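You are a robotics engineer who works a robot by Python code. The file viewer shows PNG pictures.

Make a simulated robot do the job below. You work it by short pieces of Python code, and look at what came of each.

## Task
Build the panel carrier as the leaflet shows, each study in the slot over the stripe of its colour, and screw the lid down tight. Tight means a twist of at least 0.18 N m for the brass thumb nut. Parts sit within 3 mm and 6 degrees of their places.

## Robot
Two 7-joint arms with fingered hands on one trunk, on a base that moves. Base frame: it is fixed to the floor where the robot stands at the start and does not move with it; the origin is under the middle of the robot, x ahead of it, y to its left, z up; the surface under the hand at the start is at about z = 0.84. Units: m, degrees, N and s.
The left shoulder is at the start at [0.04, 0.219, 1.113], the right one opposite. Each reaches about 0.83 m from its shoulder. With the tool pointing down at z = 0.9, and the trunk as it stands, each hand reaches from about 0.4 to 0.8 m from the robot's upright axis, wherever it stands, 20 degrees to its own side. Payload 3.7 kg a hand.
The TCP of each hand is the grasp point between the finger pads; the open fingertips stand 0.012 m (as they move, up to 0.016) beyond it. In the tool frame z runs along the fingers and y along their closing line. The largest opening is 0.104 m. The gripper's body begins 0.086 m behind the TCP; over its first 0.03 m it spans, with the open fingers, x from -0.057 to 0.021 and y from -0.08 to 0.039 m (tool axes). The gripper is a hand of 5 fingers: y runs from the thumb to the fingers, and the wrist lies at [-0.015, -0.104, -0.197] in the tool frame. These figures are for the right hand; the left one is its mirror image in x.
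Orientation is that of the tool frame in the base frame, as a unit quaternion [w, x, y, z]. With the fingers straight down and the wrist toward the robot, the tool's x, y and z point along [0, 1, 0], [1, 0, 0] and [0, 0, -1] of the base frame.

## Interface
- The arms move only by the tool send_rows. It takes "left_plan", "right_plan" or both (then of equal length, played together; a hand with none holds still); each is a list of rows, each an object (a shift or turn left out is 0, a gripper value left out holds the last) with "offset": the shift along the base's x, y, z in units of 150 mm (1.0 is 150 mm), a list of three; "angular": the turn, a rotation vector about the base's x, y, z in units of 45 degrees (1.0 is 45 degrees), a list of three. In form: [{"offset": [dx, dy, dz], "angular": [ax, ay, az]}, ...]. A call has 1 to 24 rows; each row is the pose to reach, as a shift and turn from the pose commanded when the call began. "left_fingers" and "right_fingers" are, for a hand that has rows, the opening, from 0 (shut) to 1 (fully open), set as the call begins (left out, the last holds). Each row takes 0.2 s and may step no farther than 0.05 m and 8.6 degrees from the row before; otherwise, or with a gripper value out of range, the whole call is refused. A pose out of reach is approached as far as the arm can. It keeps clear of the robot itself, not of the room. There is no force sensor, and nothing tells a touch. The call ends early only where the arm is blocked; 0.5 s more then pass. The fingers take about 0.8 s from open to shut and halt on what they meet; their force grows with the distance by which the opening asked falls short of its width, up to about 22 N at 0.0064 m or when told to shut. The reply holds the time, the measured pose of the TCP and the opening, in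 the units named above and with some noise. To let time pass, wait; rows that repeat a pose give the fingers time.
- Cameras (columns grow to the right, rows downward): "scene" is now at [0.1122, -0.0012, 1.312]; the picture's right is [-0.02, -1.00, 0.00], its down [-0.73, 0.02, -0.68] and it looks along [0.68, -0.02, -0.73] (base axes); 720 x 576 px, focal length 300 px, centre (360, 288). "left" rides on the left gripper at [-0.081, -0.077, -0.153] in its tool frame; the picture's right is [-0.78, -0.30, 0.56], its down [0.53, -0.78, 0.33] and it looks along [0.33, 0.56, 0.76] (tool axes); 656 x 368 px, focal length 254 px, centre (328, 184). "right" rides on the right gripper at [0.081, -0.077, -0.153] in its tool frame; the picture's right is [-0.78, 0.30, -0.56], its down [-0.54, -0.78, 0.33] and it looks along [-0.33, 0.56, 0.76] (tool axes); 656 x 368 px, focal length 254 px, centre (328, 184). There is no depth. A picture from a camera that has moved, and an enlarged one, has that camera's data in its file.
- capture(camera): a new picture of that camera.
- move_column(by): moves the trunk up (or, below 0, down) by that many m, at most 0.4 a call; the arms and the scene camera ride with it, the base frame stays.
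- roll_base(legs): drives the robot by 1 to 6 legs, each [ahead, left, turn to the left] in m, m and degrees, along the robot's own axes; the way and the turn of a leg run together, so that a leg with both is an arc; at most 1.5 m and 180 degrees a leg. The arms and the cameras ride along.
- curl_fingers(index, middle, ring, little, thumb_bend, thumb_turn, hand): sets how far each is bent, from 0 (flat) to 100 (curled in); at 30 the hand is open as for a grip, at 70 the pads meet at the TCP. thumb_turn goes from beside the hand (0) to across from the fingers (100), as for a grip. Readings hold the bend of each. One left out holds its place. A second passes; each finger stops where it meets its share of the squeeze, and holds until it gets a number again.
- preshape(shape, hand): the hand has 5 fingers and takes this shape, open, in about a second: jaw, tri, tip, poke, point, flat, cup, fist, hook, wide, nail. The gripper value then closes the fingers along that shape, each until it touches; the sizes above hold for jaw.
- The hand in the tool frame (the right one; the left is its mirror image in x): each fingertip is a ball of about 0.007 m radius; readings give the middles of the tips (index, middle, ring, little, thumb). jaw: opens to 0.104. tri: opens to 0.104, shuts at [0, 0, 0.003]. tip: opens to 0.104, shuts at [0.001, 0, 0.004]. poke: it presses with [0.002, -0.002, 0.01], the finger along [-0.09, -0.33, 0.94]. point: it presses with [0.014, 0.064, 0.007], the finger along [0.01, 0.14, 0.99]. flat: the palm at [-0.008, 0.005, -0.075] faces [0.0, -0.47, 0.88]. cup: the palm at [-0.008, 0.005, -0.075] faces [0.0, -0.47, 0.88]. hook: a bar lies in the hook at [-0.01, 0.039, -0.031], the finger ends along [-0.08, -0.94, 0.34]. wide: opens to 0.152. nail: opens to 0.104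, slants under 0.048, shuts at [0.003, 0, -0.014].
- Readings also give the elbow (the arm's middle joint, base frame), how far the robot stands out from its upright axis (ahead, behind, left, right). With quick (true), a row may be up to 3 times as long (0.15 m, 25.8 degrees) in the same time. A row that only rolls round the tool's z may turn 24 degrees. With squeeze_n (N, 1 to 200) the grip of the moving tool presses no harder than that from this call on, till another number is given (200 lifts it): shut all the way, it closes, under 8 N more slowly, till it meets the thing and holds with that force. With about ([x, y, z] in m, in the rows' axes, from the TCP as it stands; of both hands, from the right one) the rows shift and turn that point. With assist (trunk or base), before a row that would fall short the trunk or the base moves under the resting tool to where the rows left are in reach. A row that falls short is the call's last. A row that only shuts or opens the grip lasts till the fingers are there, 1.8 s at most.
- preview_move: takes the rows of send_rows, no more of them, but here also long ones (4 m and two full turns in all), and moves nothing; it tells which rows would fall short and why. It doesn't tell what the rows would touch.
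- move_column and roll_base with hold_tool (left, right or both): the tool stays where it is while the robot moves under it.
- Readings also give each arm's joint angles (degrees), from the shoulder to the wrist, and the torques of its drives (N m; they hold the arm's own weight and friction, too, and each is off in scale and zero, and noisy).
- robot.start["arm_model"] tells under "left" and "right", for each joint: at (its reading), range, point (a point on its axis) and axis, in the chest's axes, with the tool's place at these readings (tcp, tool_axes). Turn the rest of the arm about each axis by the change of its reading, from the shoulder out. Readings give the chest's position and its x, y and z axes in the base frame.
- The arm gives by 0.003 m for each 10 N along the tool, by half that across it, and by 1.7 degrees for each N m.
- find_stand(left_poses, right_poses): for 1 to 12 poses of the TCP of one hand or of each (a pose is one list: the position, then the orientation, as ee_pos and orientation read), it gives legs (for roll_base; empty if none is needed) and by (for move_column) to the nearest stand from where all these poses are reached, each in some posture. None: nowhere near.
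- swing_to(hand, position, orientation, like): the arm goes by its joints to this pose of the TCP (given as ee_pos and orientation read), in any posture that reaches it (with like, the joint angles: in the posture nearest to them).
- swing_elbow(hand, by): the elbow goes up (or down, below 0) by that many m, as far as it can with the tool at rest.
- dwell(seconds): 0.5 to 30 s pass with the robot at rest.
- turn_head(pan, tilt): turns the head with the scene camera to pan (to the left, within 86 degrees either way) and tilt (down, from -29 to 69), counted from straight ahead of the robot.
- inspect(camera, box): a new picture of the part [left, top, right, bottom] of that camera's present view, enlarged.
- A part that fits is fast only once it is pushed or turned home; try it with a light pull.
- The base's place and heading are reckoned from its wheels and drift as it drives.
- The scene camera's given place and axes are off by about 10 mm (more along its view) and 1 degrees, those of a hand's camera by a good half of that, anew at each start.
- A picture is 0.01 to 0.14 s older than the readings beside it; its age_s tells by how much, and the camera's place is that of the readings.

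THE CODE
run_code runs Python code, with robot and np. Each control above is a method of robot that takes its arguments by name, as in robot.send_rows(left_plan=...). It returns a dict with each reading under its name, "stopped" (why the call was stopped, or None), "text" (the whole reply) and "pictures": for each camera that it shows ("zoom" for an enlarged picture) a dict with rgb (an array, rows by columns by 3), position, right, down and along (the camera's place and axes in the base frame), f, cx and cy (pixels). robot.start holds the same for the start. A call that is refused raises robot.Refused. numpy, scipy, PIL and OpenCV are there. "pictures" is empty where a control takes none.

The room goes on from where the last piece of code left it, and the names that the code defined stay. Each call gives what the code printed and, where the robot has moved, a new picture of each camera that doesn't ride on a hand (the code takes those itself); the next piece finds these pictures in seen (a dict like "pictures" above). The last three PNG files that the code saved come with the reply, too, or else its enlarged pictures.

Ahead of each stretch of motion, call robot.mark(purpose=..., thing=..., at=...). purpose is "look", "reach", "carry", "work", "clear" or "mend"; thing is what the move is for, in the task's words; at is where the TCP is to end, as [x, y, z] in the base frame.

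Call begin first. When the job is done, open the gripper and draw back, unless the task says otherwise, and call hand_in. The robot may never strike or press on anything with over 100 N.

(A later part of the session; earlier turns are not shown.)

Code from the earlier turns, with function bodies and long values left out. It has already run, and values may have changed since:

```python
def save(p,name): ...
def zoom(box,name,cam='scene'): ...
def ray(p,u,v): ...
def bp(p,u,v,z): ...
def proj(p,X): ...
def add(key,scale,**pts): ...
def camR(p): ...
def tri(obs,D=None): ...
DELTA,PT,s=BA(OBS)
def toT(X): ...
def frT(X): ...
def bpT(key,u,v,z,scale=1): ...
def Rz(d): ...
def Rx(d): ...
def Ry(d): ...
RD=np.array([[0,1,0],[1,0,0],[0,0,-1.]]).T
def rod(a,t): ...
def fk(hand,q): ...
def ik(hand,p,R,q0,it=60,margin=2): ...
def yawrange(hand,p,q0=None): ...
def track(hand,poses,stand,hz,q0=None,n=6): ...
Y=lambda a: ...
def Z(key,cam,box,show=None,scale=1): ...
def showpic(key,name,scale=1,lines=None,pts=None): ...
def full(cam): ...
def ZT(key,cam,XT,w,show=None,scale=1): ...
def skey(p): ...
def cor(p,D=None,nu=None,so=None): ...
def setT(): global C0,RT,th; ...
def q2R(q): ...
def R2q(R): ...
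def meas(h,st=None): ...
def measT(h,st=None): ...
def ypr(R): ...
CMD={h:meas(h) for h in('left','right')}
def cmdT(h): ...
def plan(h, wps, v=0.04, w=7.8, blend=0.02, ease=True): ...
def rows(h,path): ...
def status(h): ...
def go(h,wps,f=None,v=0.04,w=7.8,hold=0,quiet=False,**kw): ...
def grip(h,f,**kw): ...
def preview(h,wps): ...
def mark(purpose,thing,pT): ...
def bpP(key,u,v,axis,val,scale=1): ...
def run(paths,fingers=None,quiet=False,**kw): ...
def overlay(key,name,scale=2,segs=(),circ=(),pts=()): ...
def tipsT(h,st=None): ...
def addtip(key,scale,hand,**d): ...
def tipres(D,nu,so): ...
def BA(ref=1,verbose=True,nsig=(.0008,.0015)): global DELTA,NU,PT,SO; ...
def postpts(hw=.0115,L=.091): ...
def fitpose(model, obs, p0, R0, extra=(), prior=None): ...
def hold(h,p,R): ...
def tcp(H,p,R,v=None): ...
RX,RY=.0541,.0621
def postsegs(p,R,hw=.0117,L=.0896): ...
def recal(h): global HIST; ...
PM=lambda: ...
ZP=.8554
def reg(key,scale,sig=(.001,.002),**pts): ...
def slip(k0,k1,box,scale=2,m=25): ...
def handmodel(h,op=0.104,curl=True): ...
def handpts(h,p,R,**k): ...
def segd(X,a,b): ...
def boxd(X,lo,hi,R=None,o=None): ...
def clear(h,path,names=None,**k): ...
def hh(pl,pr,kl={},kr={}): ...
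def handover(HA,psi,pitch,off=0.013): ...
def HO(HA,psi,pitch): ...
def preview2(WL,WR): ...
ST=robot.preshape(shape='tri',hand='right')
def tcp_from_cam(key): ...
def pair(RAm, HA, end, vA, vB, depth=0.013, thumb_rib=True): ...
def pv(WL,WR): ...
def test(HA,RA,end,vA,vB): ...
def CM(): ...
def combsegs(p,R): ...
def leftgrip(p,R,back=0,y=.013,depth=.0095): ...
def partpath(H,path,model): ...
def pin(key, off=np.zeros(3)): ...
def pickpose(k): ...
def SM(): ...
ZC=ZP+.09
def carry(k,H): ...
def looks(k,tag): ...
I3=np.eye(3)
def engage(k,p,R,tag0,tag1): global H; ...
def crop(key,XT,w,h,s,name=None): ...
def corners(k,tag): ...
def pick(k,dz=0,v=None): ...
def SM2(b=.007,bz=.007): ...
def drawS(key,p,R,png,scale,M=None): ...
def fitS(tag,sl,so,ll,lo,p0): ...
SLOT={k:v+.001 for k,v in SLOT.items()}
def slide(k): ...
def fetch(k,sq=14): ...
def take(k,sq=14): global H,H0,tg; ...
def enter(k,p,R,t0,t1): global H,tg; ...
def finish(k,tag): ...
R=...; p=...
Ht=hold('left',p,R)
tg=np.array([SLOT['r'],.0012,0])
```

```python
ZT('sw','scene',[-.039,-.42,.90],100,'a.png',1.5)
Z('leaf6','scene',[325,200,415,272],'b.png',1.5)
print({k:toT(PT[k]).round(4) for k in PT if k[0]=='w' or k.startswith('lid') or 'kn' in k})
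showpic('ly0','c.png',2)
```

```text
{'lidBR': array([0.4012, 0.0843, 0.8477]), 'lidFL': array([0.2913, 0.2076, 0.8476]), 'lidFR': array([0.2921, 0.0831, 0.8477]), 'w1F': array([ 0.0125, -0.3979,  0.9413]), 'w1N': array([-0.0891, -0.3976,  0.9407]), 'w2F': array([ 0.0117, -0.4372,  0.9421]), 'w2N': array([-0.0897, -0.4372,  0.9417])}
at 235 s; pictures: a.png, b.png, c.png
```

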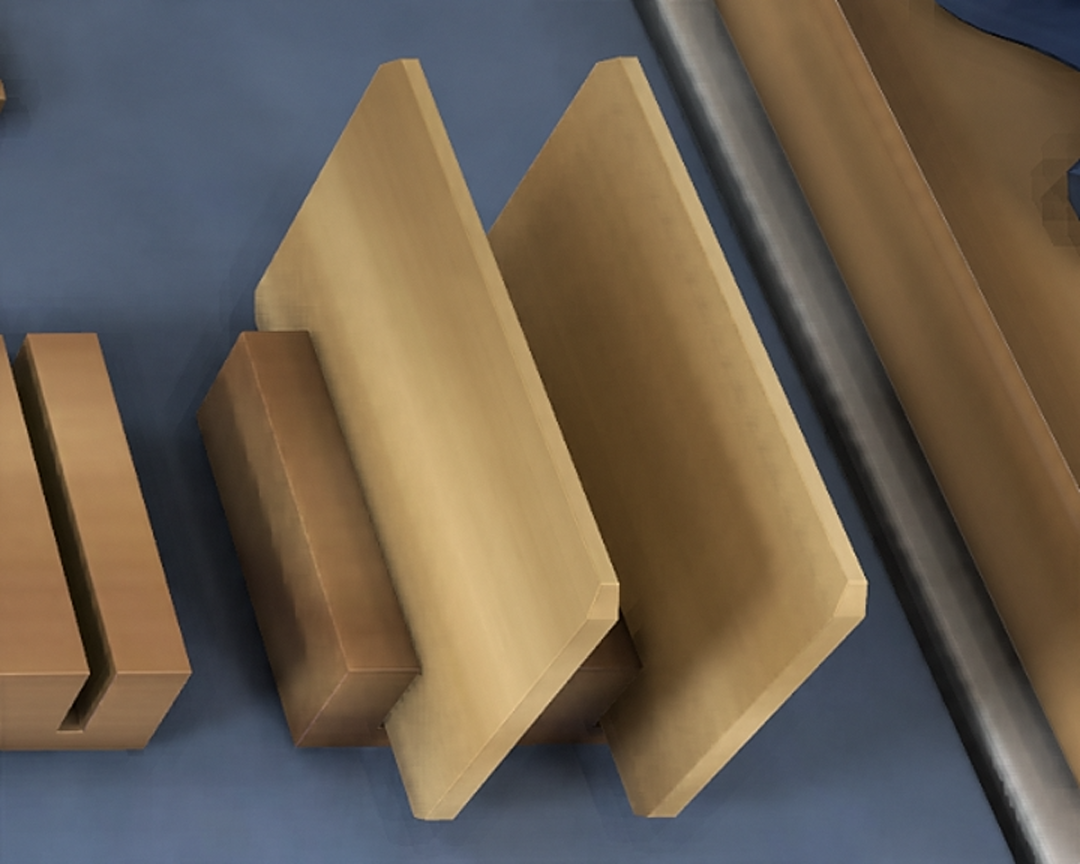

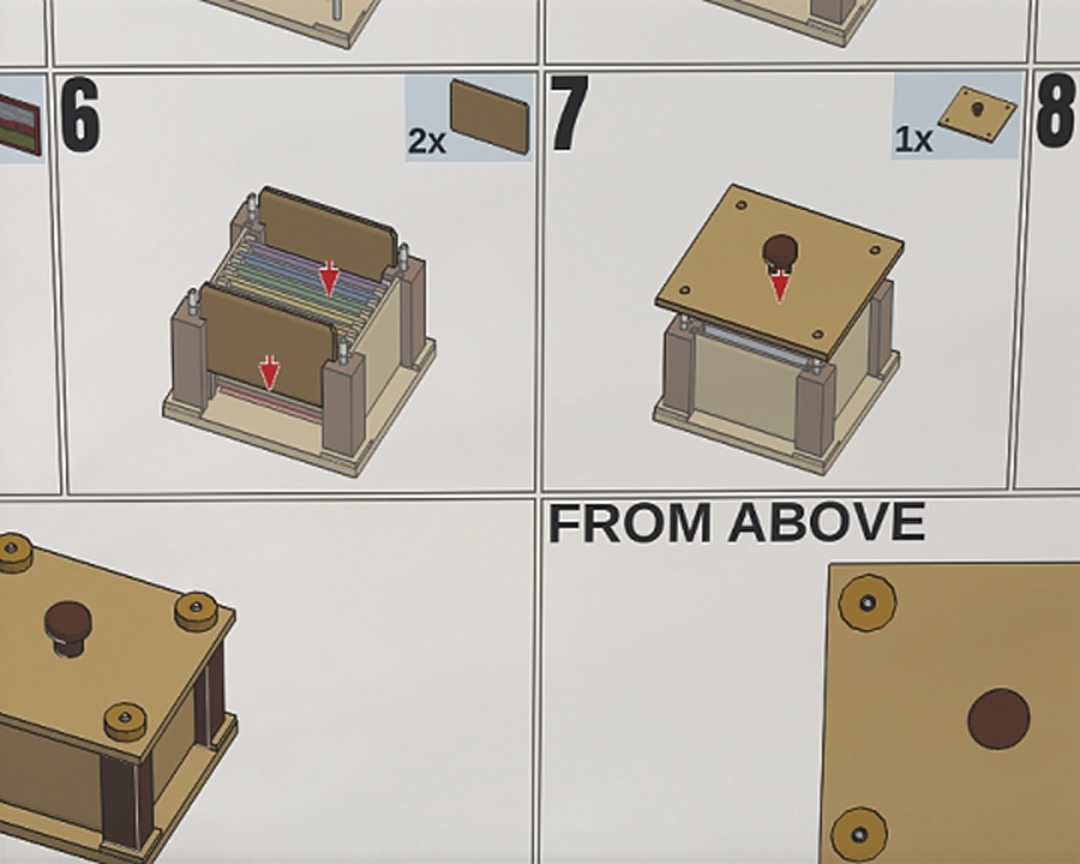

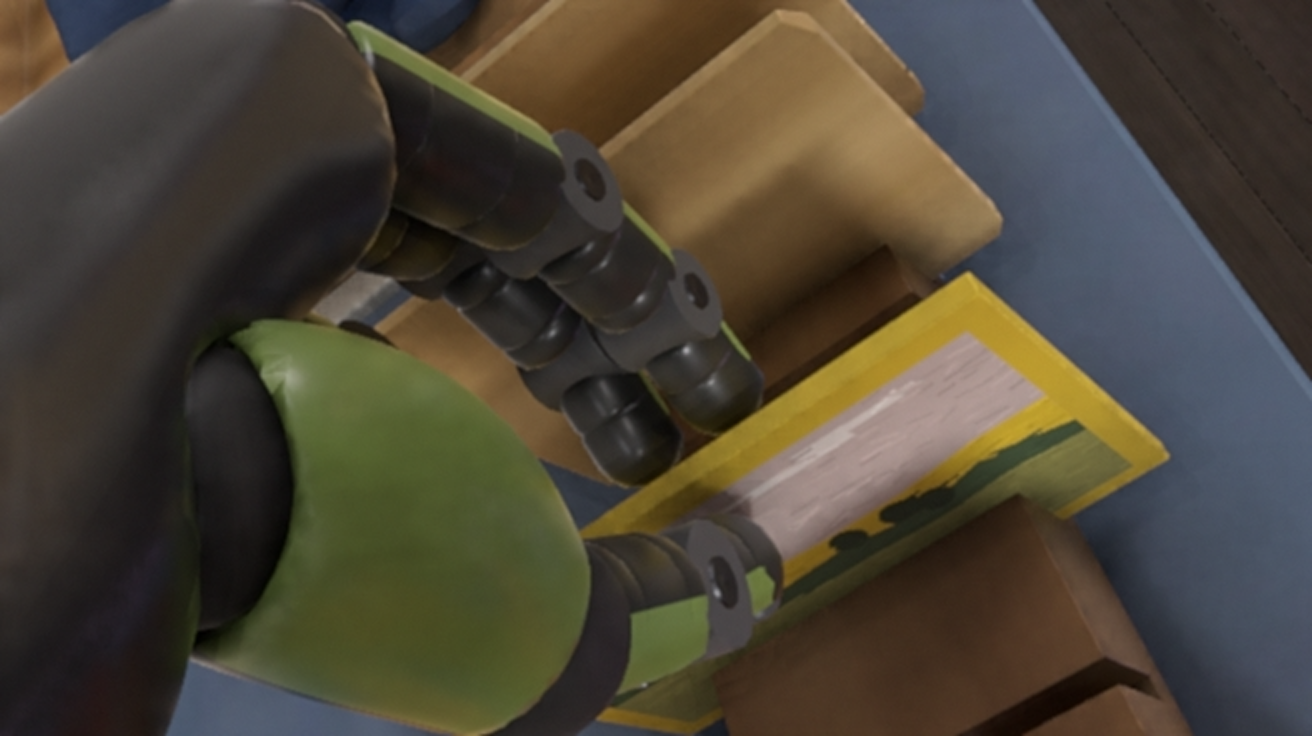

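```python
def WM(L=.1105,Hh=.09,c=.0045,t=.005,t2=.003):
    d={}
    for s,sy in(('L',1),('R',-1)):
        for f,sx in(('',-1),('b',1)):
            d['T'+s+f]=np.array([sx*t2/2,sy*(L/2-c),Hh]); d['U'+s+f]=np.array([sx*t/2,sy*L/2,Hh-c])
            d['D'+s+f]=np.array([sx*t/2,sy*L/2,c]); d['B'+s+f]=np.array([sx*t2/2,sy*(L/2-c),0])
    return d
o1={'sw':(1.5,dict(TL=(402,59),TLb=(418,59),UL=(380,66),TR=(601,583),TRb=(619,583),UR=(587,618),URb=(617,620),DR=(426,820),DRb=(454,820),BR=(414,816),DL=(255,291))),
    'ly0':(2,dict(TRb=(777,10),TR=(782,21),URb=(811,15),DR=(1002,229)))}
p1,R1=fitpose(WM,o1,np.array([-.0385,-.398,.851]),Rz(-90),extra=(.11,.09,.0045,.005,.003),prior=[10,10,10,.3,.3,10])
o2={'sw':(1.5,dict(TL=(621,57),TLb=(637,57),UL=(597,64),TR=(848,581),TRb=(866,580),UR=(832,616),URb=(865,617),DR=(647,817),DRb=(676,817),BR=(635,813)))}
p2,R2=fitpose(lambda: WM(.1105,.0895,.0045,.005,.003),o2,np.array([-.0385,-.438,.851]),Rz(-90),prior=[10,10,10,.3,.3,10])
```

```text
fit p [-0.0361 -0.3996  0.8522] rot xyz deg vs nominal [-0.13 -0.07 -0.36] extra [110.65  86.86   3.94   5.11   3.08] sd mm [0.4  0.42 0.95] deg [0.18 0.16 0.15]
 res [-0.7  1.8 -0.1  1.8  1.3 -6.1 -3.8  1.  -3.   1.   0.8  0.6  2.  -0.9 -1.4  2.4 -1.1  2.3  1.  -3.1 -0.2 -1.4 -3.6  0.4 -2.9  1.  -5.8 -5.3 -0.3
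 -6.2  0.1 -0.1  0.1 -0.5 -0.2 -0. ]
fit p [-0.0346 -0.4405  0.8498] rot xyz deg vs nominal [-0.53 -0.88  0.44] extra [] sd mm [0.75 0.73 1.3 ] deg [0.17 0.18 0.16]
 res [-0.2  1.3  0.1  1.1  0.2 -7.3 -1.2 -1.6 -0.9 -1.2  4.8  1.   3.4 -0.1  0.3  1.5 -0.6  1.  -0.4 -5.5  0.2 -0.2 -0.1 -1.8 -3.1  0. ]
at 235 s; pictures: none, as the robot has not moved
```

```python
WH=.088; WL=.1106
WT={1:np.array([-.0375,-.3985,.9405]),2:np.array([-.0375,-.4383,.9405])}
Rh=(Rz(-.5)@Ry(-3)@RD).T; Hw=('left',np.array([.005,-.0005,-.005])-Rh@[0,0,WH],Rh)
def wpick(i,dz=0,v=None): return tcp(Hw,WT[i]-[0,0,WH-dz],Rz(-90),v)
c,_=cmdT('left')
W=[(c+[0,0,.02],None,.02),(c+[0,-.02,.055],Y(-12)),wpick(1,.06),wpick(1,.019,.022)]
print(pv(W+[wpick(1),wpick(2,.06),wpick(2)],None))
for Rr in(I3,Rz(-179.5)):
  for x in(RX,-RX):
    print(x,pv([wpick(2,.13),tcp(Hw,[x,-.2,.976],Rz(-90)),tcp(Hw,[x,0,.976],Rr),tcp(Hw,[x,0,ZP+.006],Rr)],None))
clear('left',plan('left',W),names=['rods','posts','walls'],op=.012)
```

```text
every row is in reach
0.0541 every row is in reach
-0.0541 every row is in reach
0.0541 left hand would fall short: row 3, 4 (row 3: joint 3, 7 at its end (1 is at the shoulder); short by 0.03 m and 40.0 degrees; another posture of the arm reaches the last p
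-0.0541 left hand would fall short: row 3, 4 (row 3: joint 3, 7 at its end (1 is at the shoulder); short by 0.043 m and 56.0 degrees; another posture of the arm reaches the last 
{'rods': (31, 3), 'posts': (39, 0), 'walls': (-1, 15)} of 16
at 235 s; pictures: scene
```

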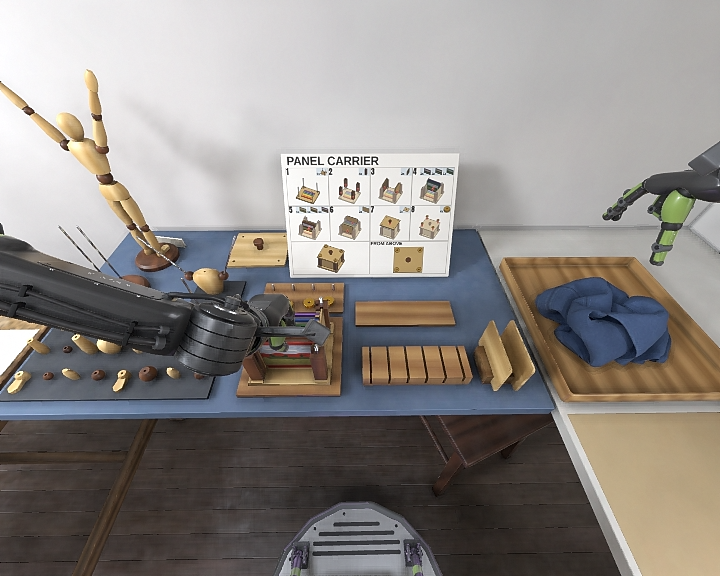

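```python
W=[(c+[0,0,.02],None,.02),(c+[0,-.02,.055],Y(-12)),wpick(1,.06),wpick(1,.02,.022)]
mark('reach','wall',wpick(1)[0]); go('left',W)
Z('lw0','left',[190,130,450,276],'a.png',2)
ZT('sw0','scene',WT[1],130,'b.png',1.5)
ZT('sc','scene',[0,0,.93],110,'c.png',1.5)
```

```text
left T [-0.0435 -0.4005  0.9563] ypr [-90.6  -2.9  -0.3] err mm [-1.  -1.3  0.8] deg [ 0.15  0.26 -0.15] open 0.0129 q [81.2, -13.4, -93.2, 64.3, 93.8, -46.3, -17.1] t 239.8
at 240 s; pictures: scene, a.png, b.png, c.png
```

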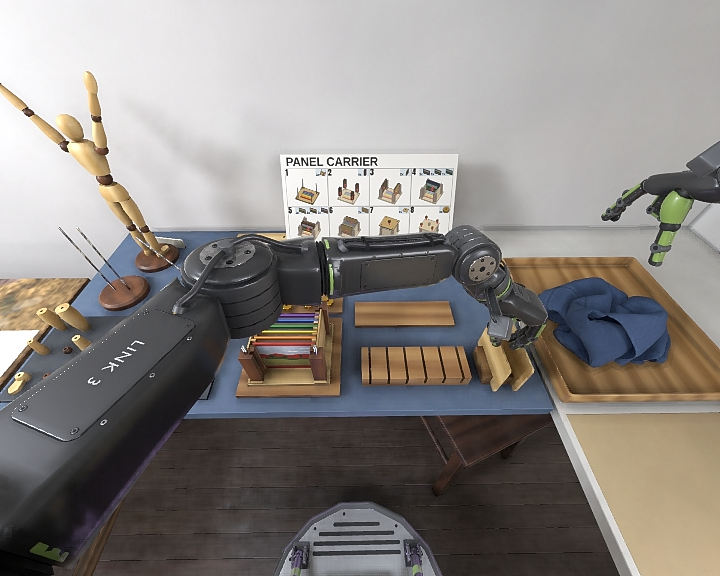

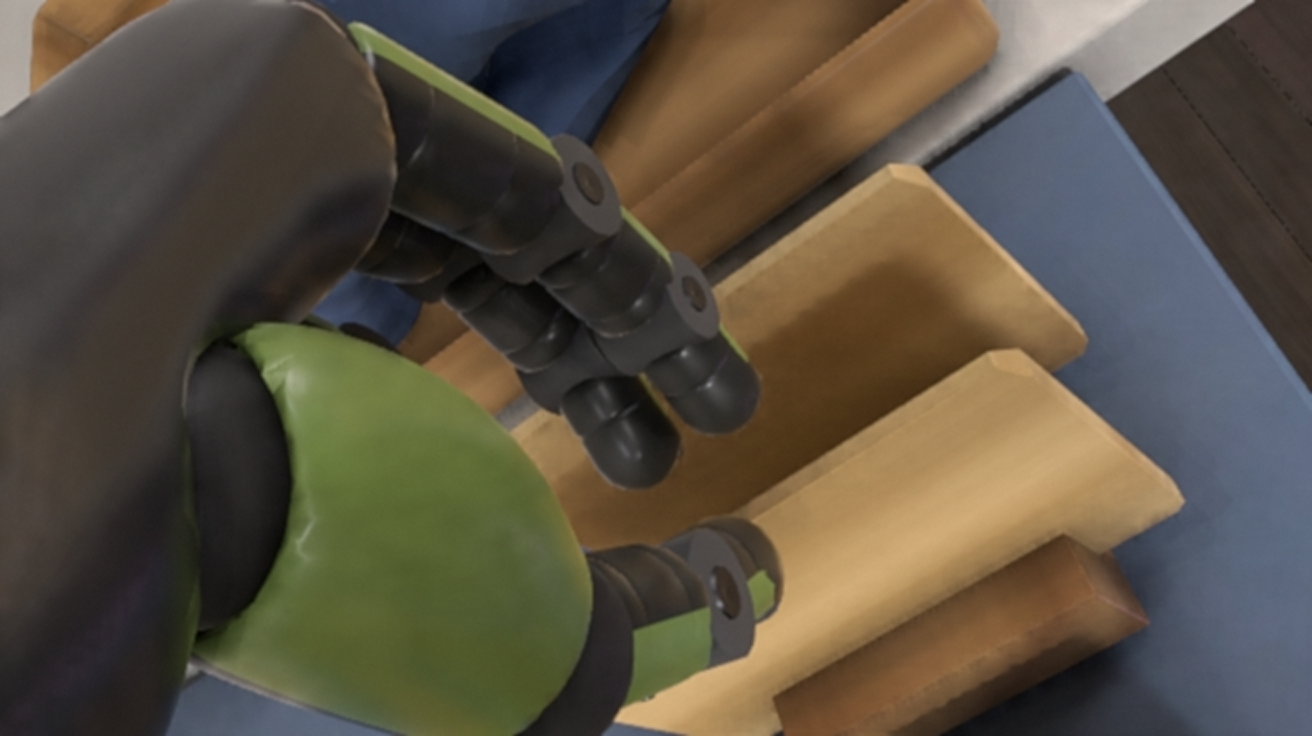

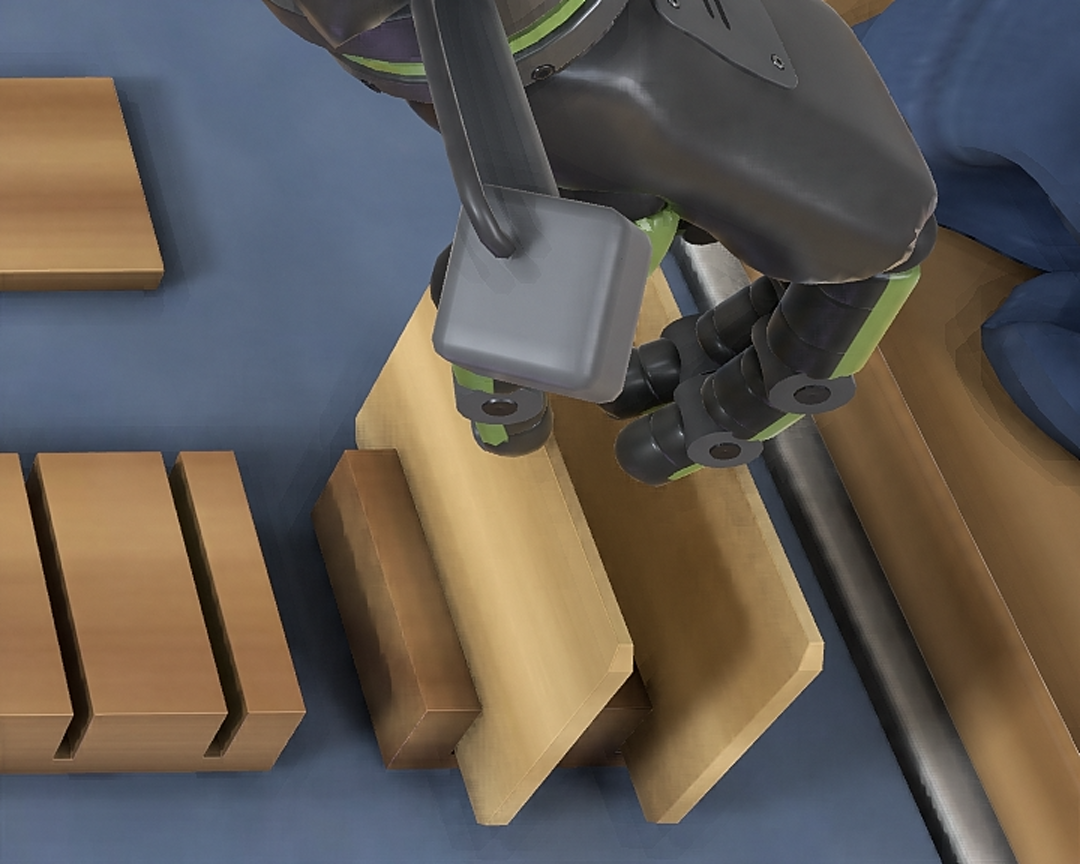

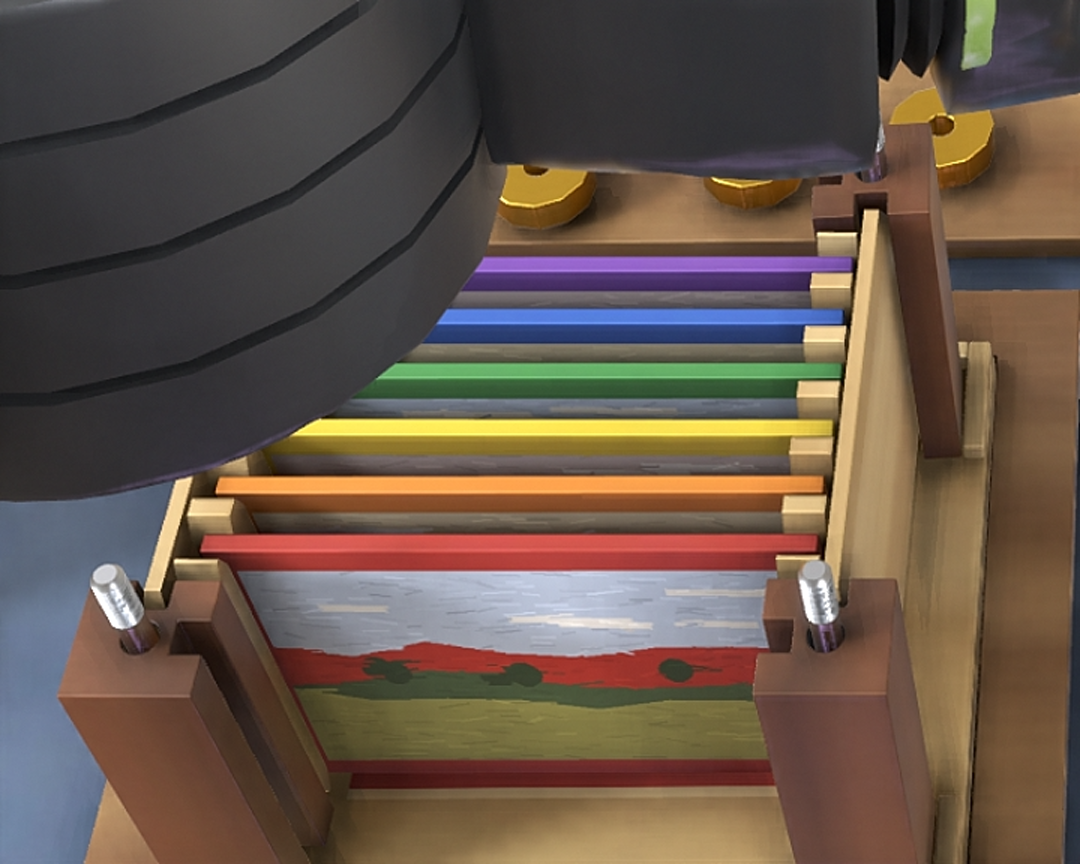

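```python
pin('lw0')
def WM(L=.1106,Hh=.088,c=.004,cz=.005,t=.005,t2=.003):
    d={}
    for s,sy in(('L',1),('R',-1)):
        for f,sx in(('',-1),('b',1)):
            d['T'+s+f]=np.array([sx*t2/2,sy*(L/2-c),Hh]); d['U'+s+f]=np.array([sx*t/2,sy*L/2,Hh-cz])
            d['D'+s+f]=np.array([sx*t/2,sy*L/2,cz]); d['B'+s+f]=np.array([sx*t2/2,sy*(L/2-c),0])
    return d
o1={'sw':o1['sw'],'sw0':(1.5,dict(TR=(617,644),TRb=(632,644),UR=(609,671),URb=(633,671),DR=(485,825),DRb=(507,825),BR=(476,822),DL=(356,417))),
 'lw0':(2,dict(TRb=(990,350),TR=(997,363),URb=(1021,349),UR=(1033,371),DR=(1184,503)))}
p1,R1=fitpose(WM,o1,np.array([-.0385,-.398,.851]),Rz(-90),extra=(.11,.09,.004,.005,.005,.003),prior=[10,10,10,.3,.3,10])
o2={'sw':o2['sw'],'sw0':(1.5,dict(TR=(808,642),TRb=(822,642),UR=(797,669),URb=(823,670),DR=(655,823),DRb=(678,823),BR=(646,820))),
 'lw0':(2,dict(TRb=(889,164),TR=(895,177),URb=(919,164),DR=(1087,343)))}
p2,R2=fitpose(WM,o2,np.array([-.0385,-.438,.851]),Rz(-90),extra=(.11,.09,.004,.005,.005,.003),prior=[10,10,10,.3,.3,10])
for z in(.937,.9405): print(z,bpT('lw0',993,356,z,2),bpT('lw0',760,505,z,2),bpT('sw0',624,644,z,1.5))
```

```text
pin [ 2.1  1.   1.4 -0.  -3.2  3.7]
fit p [-0.0375 -0.3983  0.8533] rot xyz deg vs nominal [-0.06 -0.06 -0.14] extra [108.85  88.7    3.18   6.01   5.     3.  ] sd mm [0.46 0.43 0.92] deg [0.14 0.14 0.11]
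 res [-0.3  0.2  0.1  0.2 -0.1 -0.9 -1.3  0.3 -0.8  0.2 -0.9  1.  -0.2 -0.5 -0.7 -0.5 -0.6 -0.6 -0.1  0.   0.3 -0.2  0.4  0.3 -0.   0.2 -1.1  0.8 -1.2
  0.6  0.2  0.1 -0.1 -0.1  0.6  0.4 -0.   0.9 -2.5 -3.6 -1.7 -2.  -2.2 -4.7 -0.8 -2.4  1.1 -4.1  0.1 -0.   0.1 -0.2 -0.2 -0. ]
fit p [-0.035  -0.4407  0.8487] rot xyz deg vs nominal [ 0.06  0.01 -0.28] extra [109.95  88.99   3.2    5.83   5.32   2.9 ] sd mm [0.58 0.62 1.17] deg [0.16 0.14 0.12]
 res [ 0.2  0.4  0.1  0.4 -0.3 -1.1 -0.7  0.2 -0.8  0.8 -0.2  0.5 -0.4 -0.3 -0.5  0.  -0.2 -0.1 -0.6  0.2  0.2  0.4  0.1  0.4 -0.2  0.5 -0.7 -0.3  0.4
  0.1  0.2  0.   0.3  0.2 -4.5 -1.  -4.3 -1.4 -5.2 -1.4 -1.9 -3.1  0.2 -0.2 -0.1  0.2  0.  -0. ]
0.937 [-0.088  -0.3998  0.937 ] [-0.0436 -0.3995  0.937 ] [-0.0863 -0.4007  0.937 ]
0.9405 [-0.0887 -0.3979  0.9405] [-0.0453 -0.3976  0.9405] [-0.088  -0.3988  0.9405]
at 240 s; pictures: none, as the robot has not moved
```

```python
WH=.0888; WL=.1095; WT[1]=np.array([-.037,-.3985,.940]); WT[2]=np.array([-.037,-.4388,.940])
Hw=('left',np.array([.005,-.0005,-.005])-Rh@[0,0,WH],Rh)
go('left',[wpick(1,0,.009)])
run({'left':[CMD['left']]*2},{'left':0},squeeze_n=14); print(ST['left_fingertips'])
Z('lw1','left',[190,130,450,276],'a.png',2)
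ZT('sw1','scene',WT[1],130,'b.png',1.5)
```

```text
left T [-0.0427 -0.3995  0.9339] ypr [-90.6  -2.8  -0.4] err mm [-0.7 -0.3 -1.1] deg [ 0.16  0.37 -0.16] open 0.0129 q [78.6, -13.7, -94.0, 62.8, 92.8, -45.1, -18.7] t 241.1
left T [-0.0423 -0.3998  0.9342] ypr [-90.6  -2.9  -0.3] err mm [-0.3 -0.6 -0.8] deg [ 0.15  0.26 -0.15] open 0.0014 q [78.6, -13.7, -94.0, 62.7, 92.8, -45.1, -18.7] t 242.2
[[-0.0093, 0.0049, 0.0042], [0.009, 0.0066, 0.0036], [0.025, -0.0069, -0.0576], [0.0371, -0.0084, -0.0656], [-0.0003, -0.0091, 0.0027]]
at 242 s; pictures: scene, a.png, b.png
```

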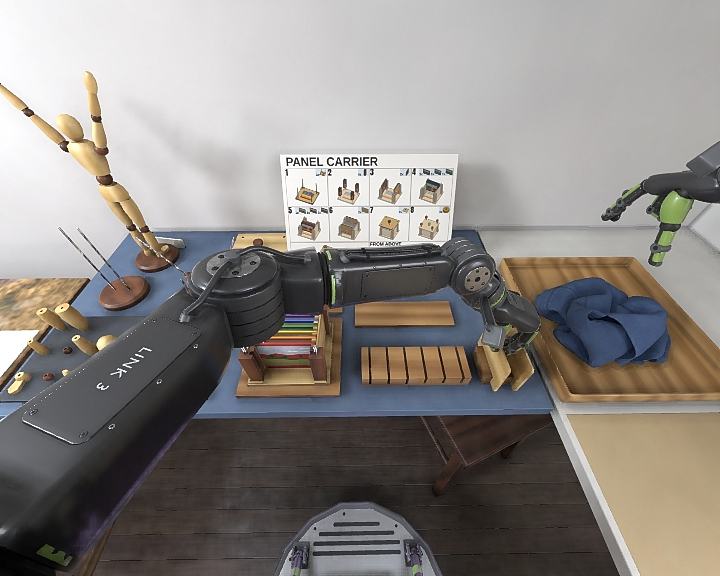

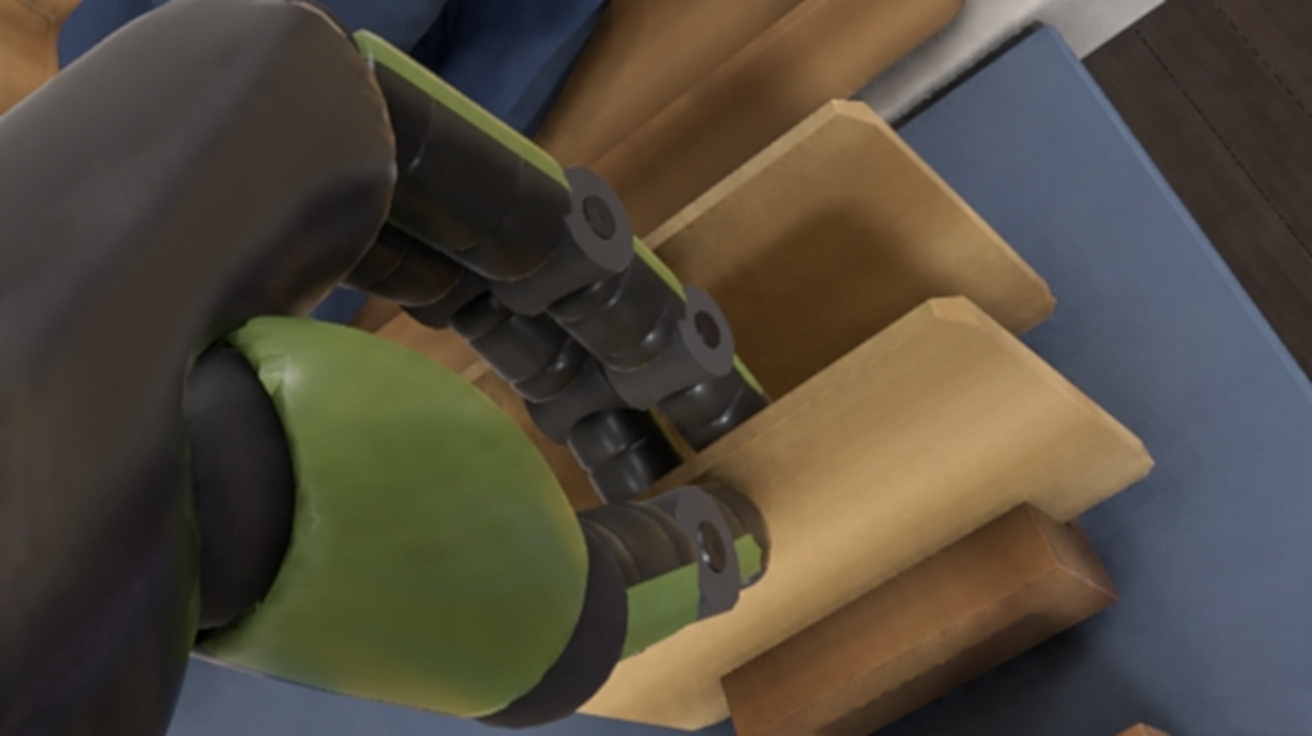

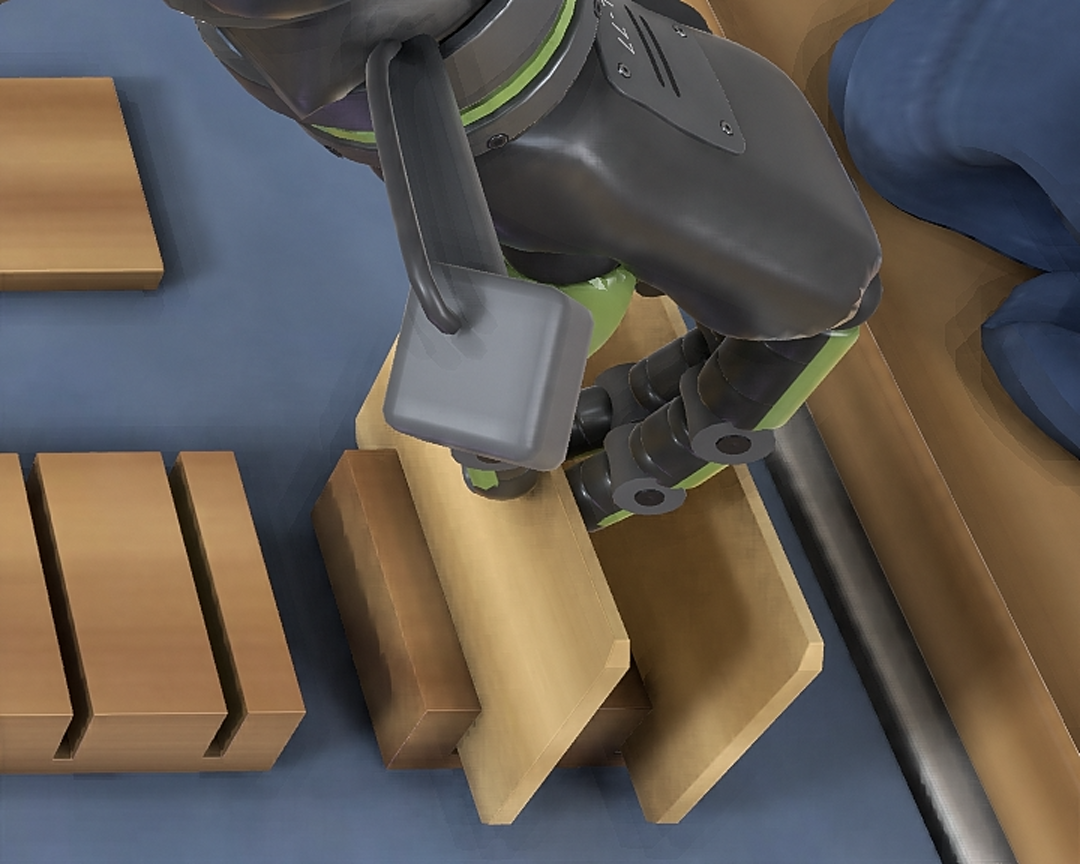

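```python
pin('lw1')
WM0=lambda: WM(WL,WH,.0032,.006,.005,.003)
ow={'lw1':(2,dict(TRb=(930,298),TR=(935,314),URb=(963,295),UR=(977,324),DR=(1154,463),DL=(682,728))),
    'sw1':(1.5,dict(TR=(612,640),TRb=(628,640),UR=(605,667),URb=(629,667),DR=(488,825),DRb=(510,825),BR=(479,822),DL=(356,417)))}
p,R=fitpose(WM0,ow,WT[1]-[0,0,WH],Rz(-90))
p,R=fitpose(WM0,{'lw1':ow['lw1']},WT[1]-[0,0,WH],Rz(-90),prior=[10,10,10,1,1,1])
p,R=fitpose(WM0,{'sw1':ow['sw1']},WT[1]-[0,0,WH],Rz(-90),prior=[10,10,10,1,1,1])
print(tri([('lw1',932/2,306/2),('sw1',620/1.5,640/1.5)]).round(4), toT(tri([('lw1',932/2,306/2),('sw1',620/1.5,640/1.5)])))
pin('lr0') if False else None
print([t.round(4) for t in tipsT('left')])
```

```text
pin [ 2.1  0.3  0.4 -0.3 -4.8  1.5]
fit p [-0.0376 -0.3987  0.8541] rot xyz deg vs nominal [-1.23  0.32 -0.28] extra [] sd mm [0.24 0.25 0.51] deg [0.14 0.1  0.16]
 res [-2.7 -0.8 -0.6 -0.  -1.1 -1.1 -0.4 -1.2  0.1 -0.5  0.9  0.5 -0.4  0.6 -1.4  0.5 -2.1  1.3 -2.   1.  -0.3 -0.2 -0.5 -0.4  0.4  0.1  0.8 -0.4]
fit p [-0.0372 -0.3989  0.8536] rot xyz deg vs nominal [-1.21  0.05 -0.47] extra [] sd mm [0.38 0.4  0.97] deg [0.28 0.15 0.21]
 res [-1.5 -0.1  0.5  0.6 -0.1 -0.3  0.6 -0.4 -0.2  0.4  0.2 -0.  -0.  -0.   0.1 -1.3  0.1 -0.5]
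fit p [-0.0379 -0.3984  0.8543] rot xyz deg vs nominal [-0.85  0.52 -0.14] extra [] sd mm [0.79 0.76 1.64] deg [0.16 0.11 0.17]
 res [ 1.2 -0.2  0.2 -0.4 -0.5  0.5 -0.5  0.2 -0.2 -0.1 -0.3 -0.3  0.4  0.3 -0.1  0.  -0.1  0.   0.2 -0.9  0.5 -0.1]
[ 0.5196 -0.1702  0.9438] [-0.089  -0.3961  0.9438]
[array([-0.0517, -0.4048,  0.9303]), array([-0.0334, -0.4067,  0.9309]), array([-0.0169, -0.3904,  0.9913]), array([-0.0048, -0.3886,  0.9991]), array([-0.0425, -0.3909,  0.9311])]
at 242 s; pictures: none, as the robot has not moved
```

```python
p,R=fitpose(WM0,ow,WT[1]-[0,0,WH],Rz(-90))
H=hold('left',p,R)
def wcarry(x):
    global tg
    c,_=cmdT('left'); tg=np.array([x,0,0])
    mark('carry','wall',tcp(H,tg+[0,0,ZP+.008],I3)[0])
    W=[(c+[0,0,.03],None,.02),(c+[0,0,.097],None),(c+[.005,.04,.125],Y(-75)),tcp(H,tg+[0,0,.98],I3),tcp(H,tg+[0,0,.971],I3,.01)]
    go('left',W); print(ST['left_fingertips'])
def wlooks(tag):
    Z('l'+tag,'left',[250,110,570,290],'a.png',2)
    ZT('s'+tag,'scene',[tg[0]*.7,0,.98],130,'b.png',1.5)
wcarry(RX); wlooks('w2')
```

```text
fit p [-0.0376 -0.3987  0.8541] rot xyz deg vs nominal [-1.23  0.32 -0.28] extra [] sd mm [0.24 0.25 0.51] deg [0.14 0.1  0.16]
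 res [-2.7 -0.8 -0.6 -0.  -1.1 -1.1 -0.4 -1.2  0.1 -0.5  0.9  0.5 -0.4  0.6 -1.4  0.5 -2.1  1.3 -2.   1.  -0.3 -0.2 -0.5 -0.4  0.4  0.1  0.8 -0.4]
left T [ 0.0562 -0.0062  1.0513] ypr [-0.2 -1.5  0.4] err mm [-0.2 -1.4 -0.6] deg [0.13 0.23 0.07] open 0.0012 q [106.2, 40.0, -105.0, 115.1, 60.6, -72.3, 81.8] t 246.0
[[-0.0093, 0.0049, 0.0042], [0.0108, 0.0061, 0.0046], [0.025, -0.0052, -0.0652], [0.0367, -0.0053, -0.0704], [-0.0003, -0.0091, 0.0027]]
at 246 s; pictures: scene, a.png, b.png
```

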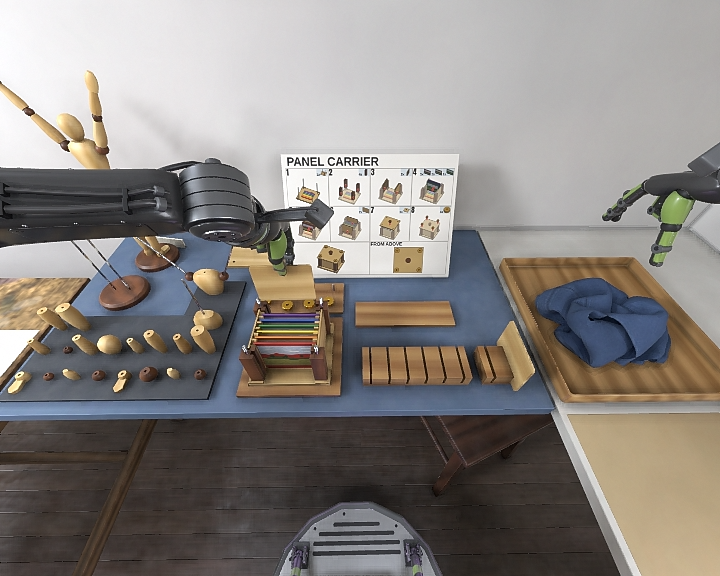

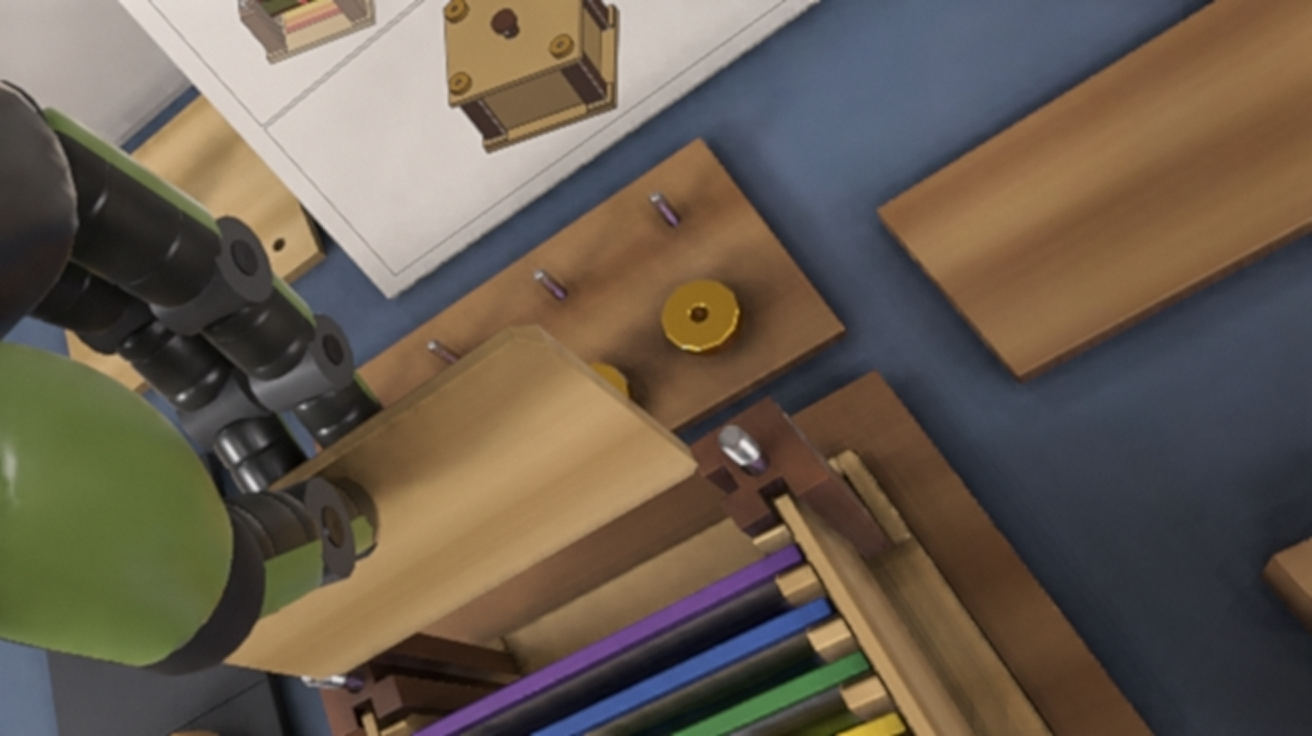

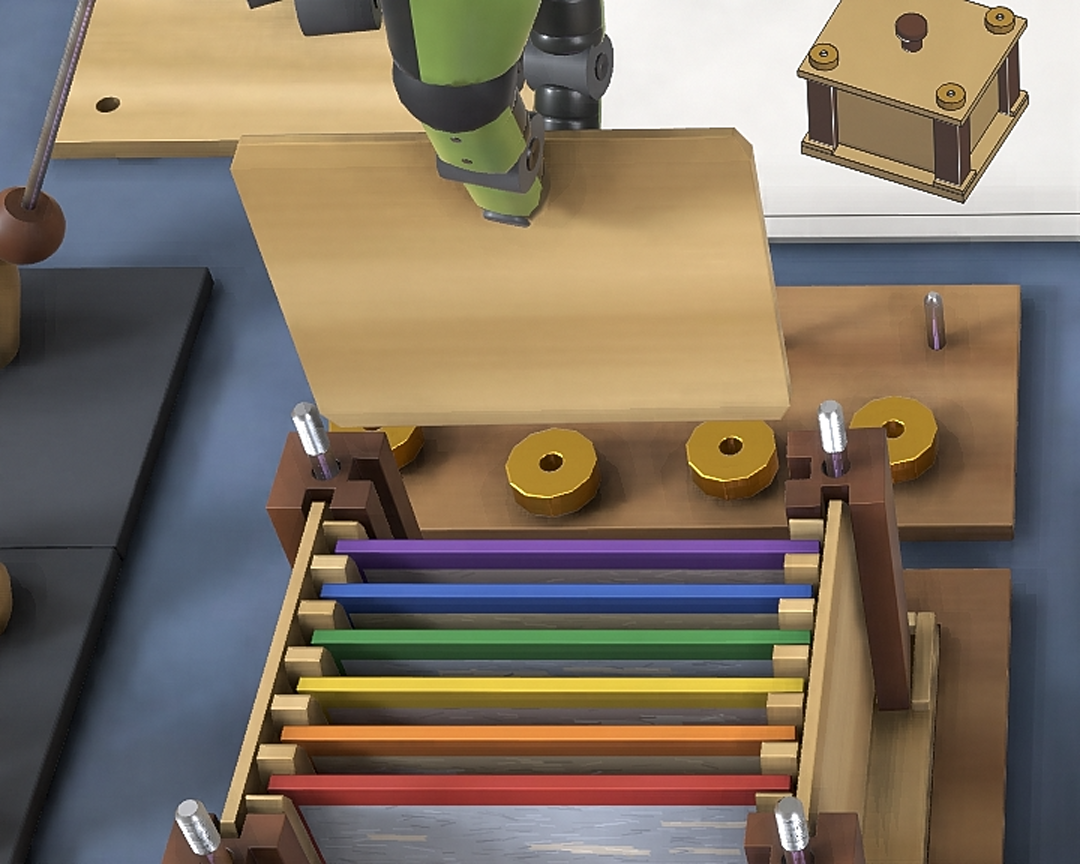

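```python
def fitW(tag,sl,so,ll,lo,p0,zs=1.):
    reg('s'+tag,1.5,**sl); pin('l'+tag); reg('l'+tag,2,sig=(.001,.002),**ll)
    print('cam tcp',tcp_from_cam('l'+tag)[0],cmdT('left')[0])
    fitpose(WM0,{'s'+tag:(1.5,so)},p0,I3,prior=[10,10,zs,10,10,10])
    p,R=fitpose(WM0,{'s'+tag:(1.5,so),'l'+tag:(2,lo)},p0,I3,prior=[10,10,zs,10,10,10])
    for s in(1,-1): print((p+R@[0,s*WL/2,0]).round(4))
    return p,R
p,R=fitW('w2',dict(tBL=(305,409),tBR=(831,407),tFL=(190,808),tFR=(789,806),n2=(551,461),n3=(731,445),n4=(893,428)),
 dict(TLb=(241,135),TL=(240,143),UL=(231,167),TRb=(735,127),TR=(736,135),URb=(752,146),UR=(754,158),DL=(320,414),BL=(336,427),DR=(791,405),BR=(780,420)),
 dict(tBR=(731,437),n4=(699,314)),
 dict(TRb=(510,326),TR=(513,336),URb=(540,325),UR=(548,345),DR=(697,465)),tg+[0,0,.971])
for uv in [(811,458),(811,479),(787,459),(786,480),(352,459),(347,480),(378,459),(372,480)]: print(bpT('sw2',*uv,ZC,1.5).round(4))
print([bpT('lw2',*uv,ZC,2).round(4) for uv in[(704,476),(724,465),(738,486),(727,494)]])
ZT('sz','scene',[RX,0,.955],80,'b.png',1.5); ZT('lz','left',[RX,-.055,.955],60,'a.png',2)
```

```text
reg sw2 [-0.9  0.7 -0.9  0.8  0.5 -3.4] res [-1.   0.3 -1.3  0.7 -0.1  0.4  0.2 -0.5  0.7 -0.6  0.3 -0.5  0.4  0.1]
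pin [-0.5  2.3 -1.6  7.2 -0.2 -3.4]
reg lw2 [-0.3  1.3 -0.2  0.4  0.4  0.1] res [-0.2  0.8  0.3 -1.4]
cam tcp [ 0.0568 -0.0045  1.0507] [ 0.0564 -0.0048  1.0519]
fit p [0.0492 0.0002 0.9691] rot xyz deg vs nominal [-0.27  1.97  0.75] extra [] sd mm [0.57 0.26 0.65] deg [0.15 0.18 0.2 ]
 res [ 0.9 -0.9 -0.6  0.1 -0.6  0.7  0.8 -0.6 -0.8  0.4  2.1 -1.3 -0.6  1.3 -1.4 -0.3  1.8  0.3 -0.1  0.3  0.1 -0.2 -0.3  0.  -1.2 -0.   0.2  0.1]
fit p [0.0509 0.001  0.9672] rot xyz deg vs nominal [0.   2.19 1.23] extra [] sd mm [0.37 0.22 0.43] deg [0.14 0.16 0.18]
 res [ 2.1 -0.6  0.7  0.3  0.6  0.9  0.9 -1.  -0.5 -0.1  2.1 -1.7 -0.5  0.7 -1.8 -0.1  1.3  0.4 -1.2 -0.5 -1.1 -1.  -1.4  0.3  0.8  2.1 -1.8 -0.4  0.4
  0.8  0.5  0.9 -0.2  0.1 -2.3  0.   0.2  0.1]
[0.0497 0.0558 0.9672]
[ 0.0521 -0.0537  0.9671]
[ 0.0562 -0.0557  0.9454]
[ 0.0497 -0.0562  0.9454]
[ 0.056  -0.0498  0.9454]
[ 0.0494 -0.0502  0.9454]
[0.0566 0.056  0.9454]
[0.0501 0.0559 0.9454]
[0.0566 0.0497 0.9454]
[0.05   0.0498 0.9454]
[array([ 0.0569, -0.0499,  0.9454]), array([ 0.0569, -0.0553,  0.9454]), array([ 0.0508, -0.0556,  0.9454]), array([ 0.0504, -0.0524,  0.9454])]
at 246 s; pictures: b.png, a.png
```

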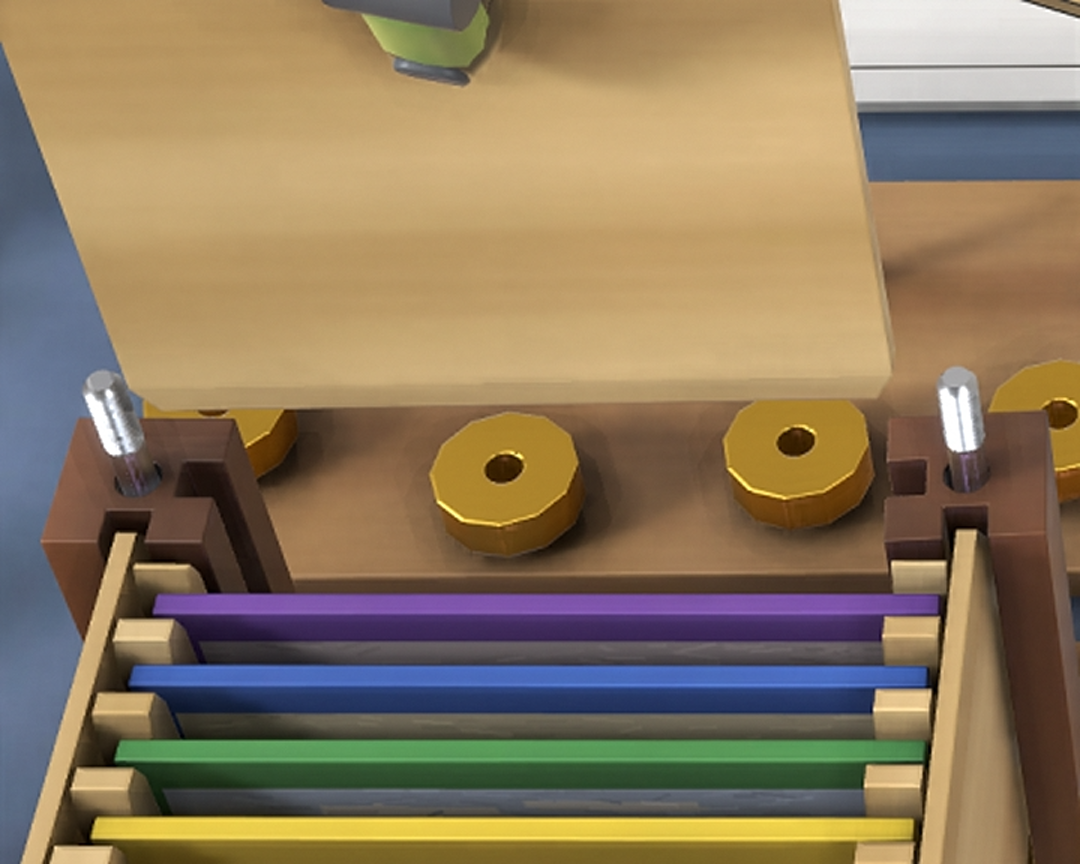

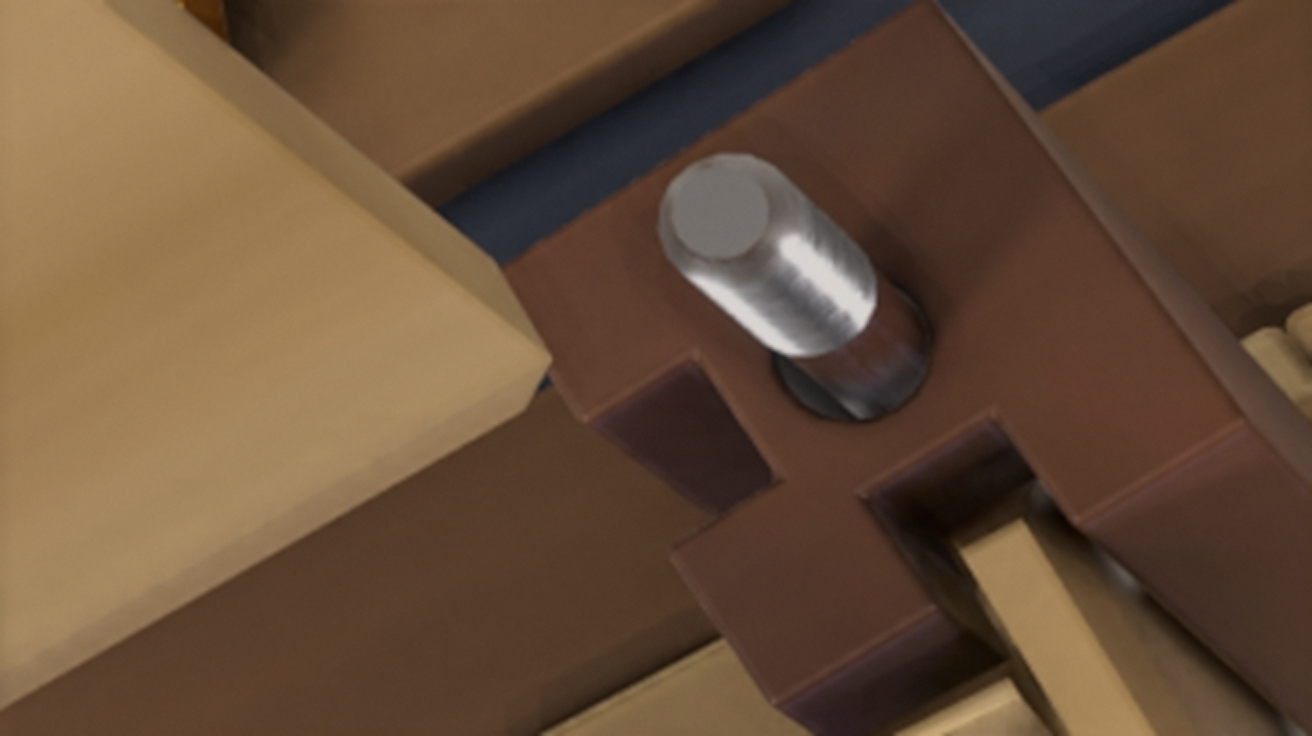

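```python
H=hold('left',p,R); tg=np.array([.0534,0,0])
go('left',[tcp(H,tg+[0,0,.962],I3,.004),tcp(H,tg+[0,0,ZC+.002],I3,.006)],w=1.5)
print(ST['left_fingertips']); wlooks('w3'); ZT('lz','left',[RX,-.055,.948],60,'c.png',2)
```

```text
left T [ 0.0549 -0.0048  1.0328] ypr [-1.5 -3.9  0.4] err mm [-0.6  1.1  0.5] deg [ 0.08  0.06 -0.08] open 0.0001 q [103.6, 40.8, -106.2, 117.3, 54.2, -70.9, 84.3] t 247.7
[[-0.0092, 0.005, 0.0038], [0.0079, 0.0065, 0.0044], [0.0238, -0.004, -0.0649], [0.0367, -0.0053, -0.0704], [-0.0003, -0.0091, 0.0027]]
at 248 s; pictures: scene, a.png, b.png, c.png
```

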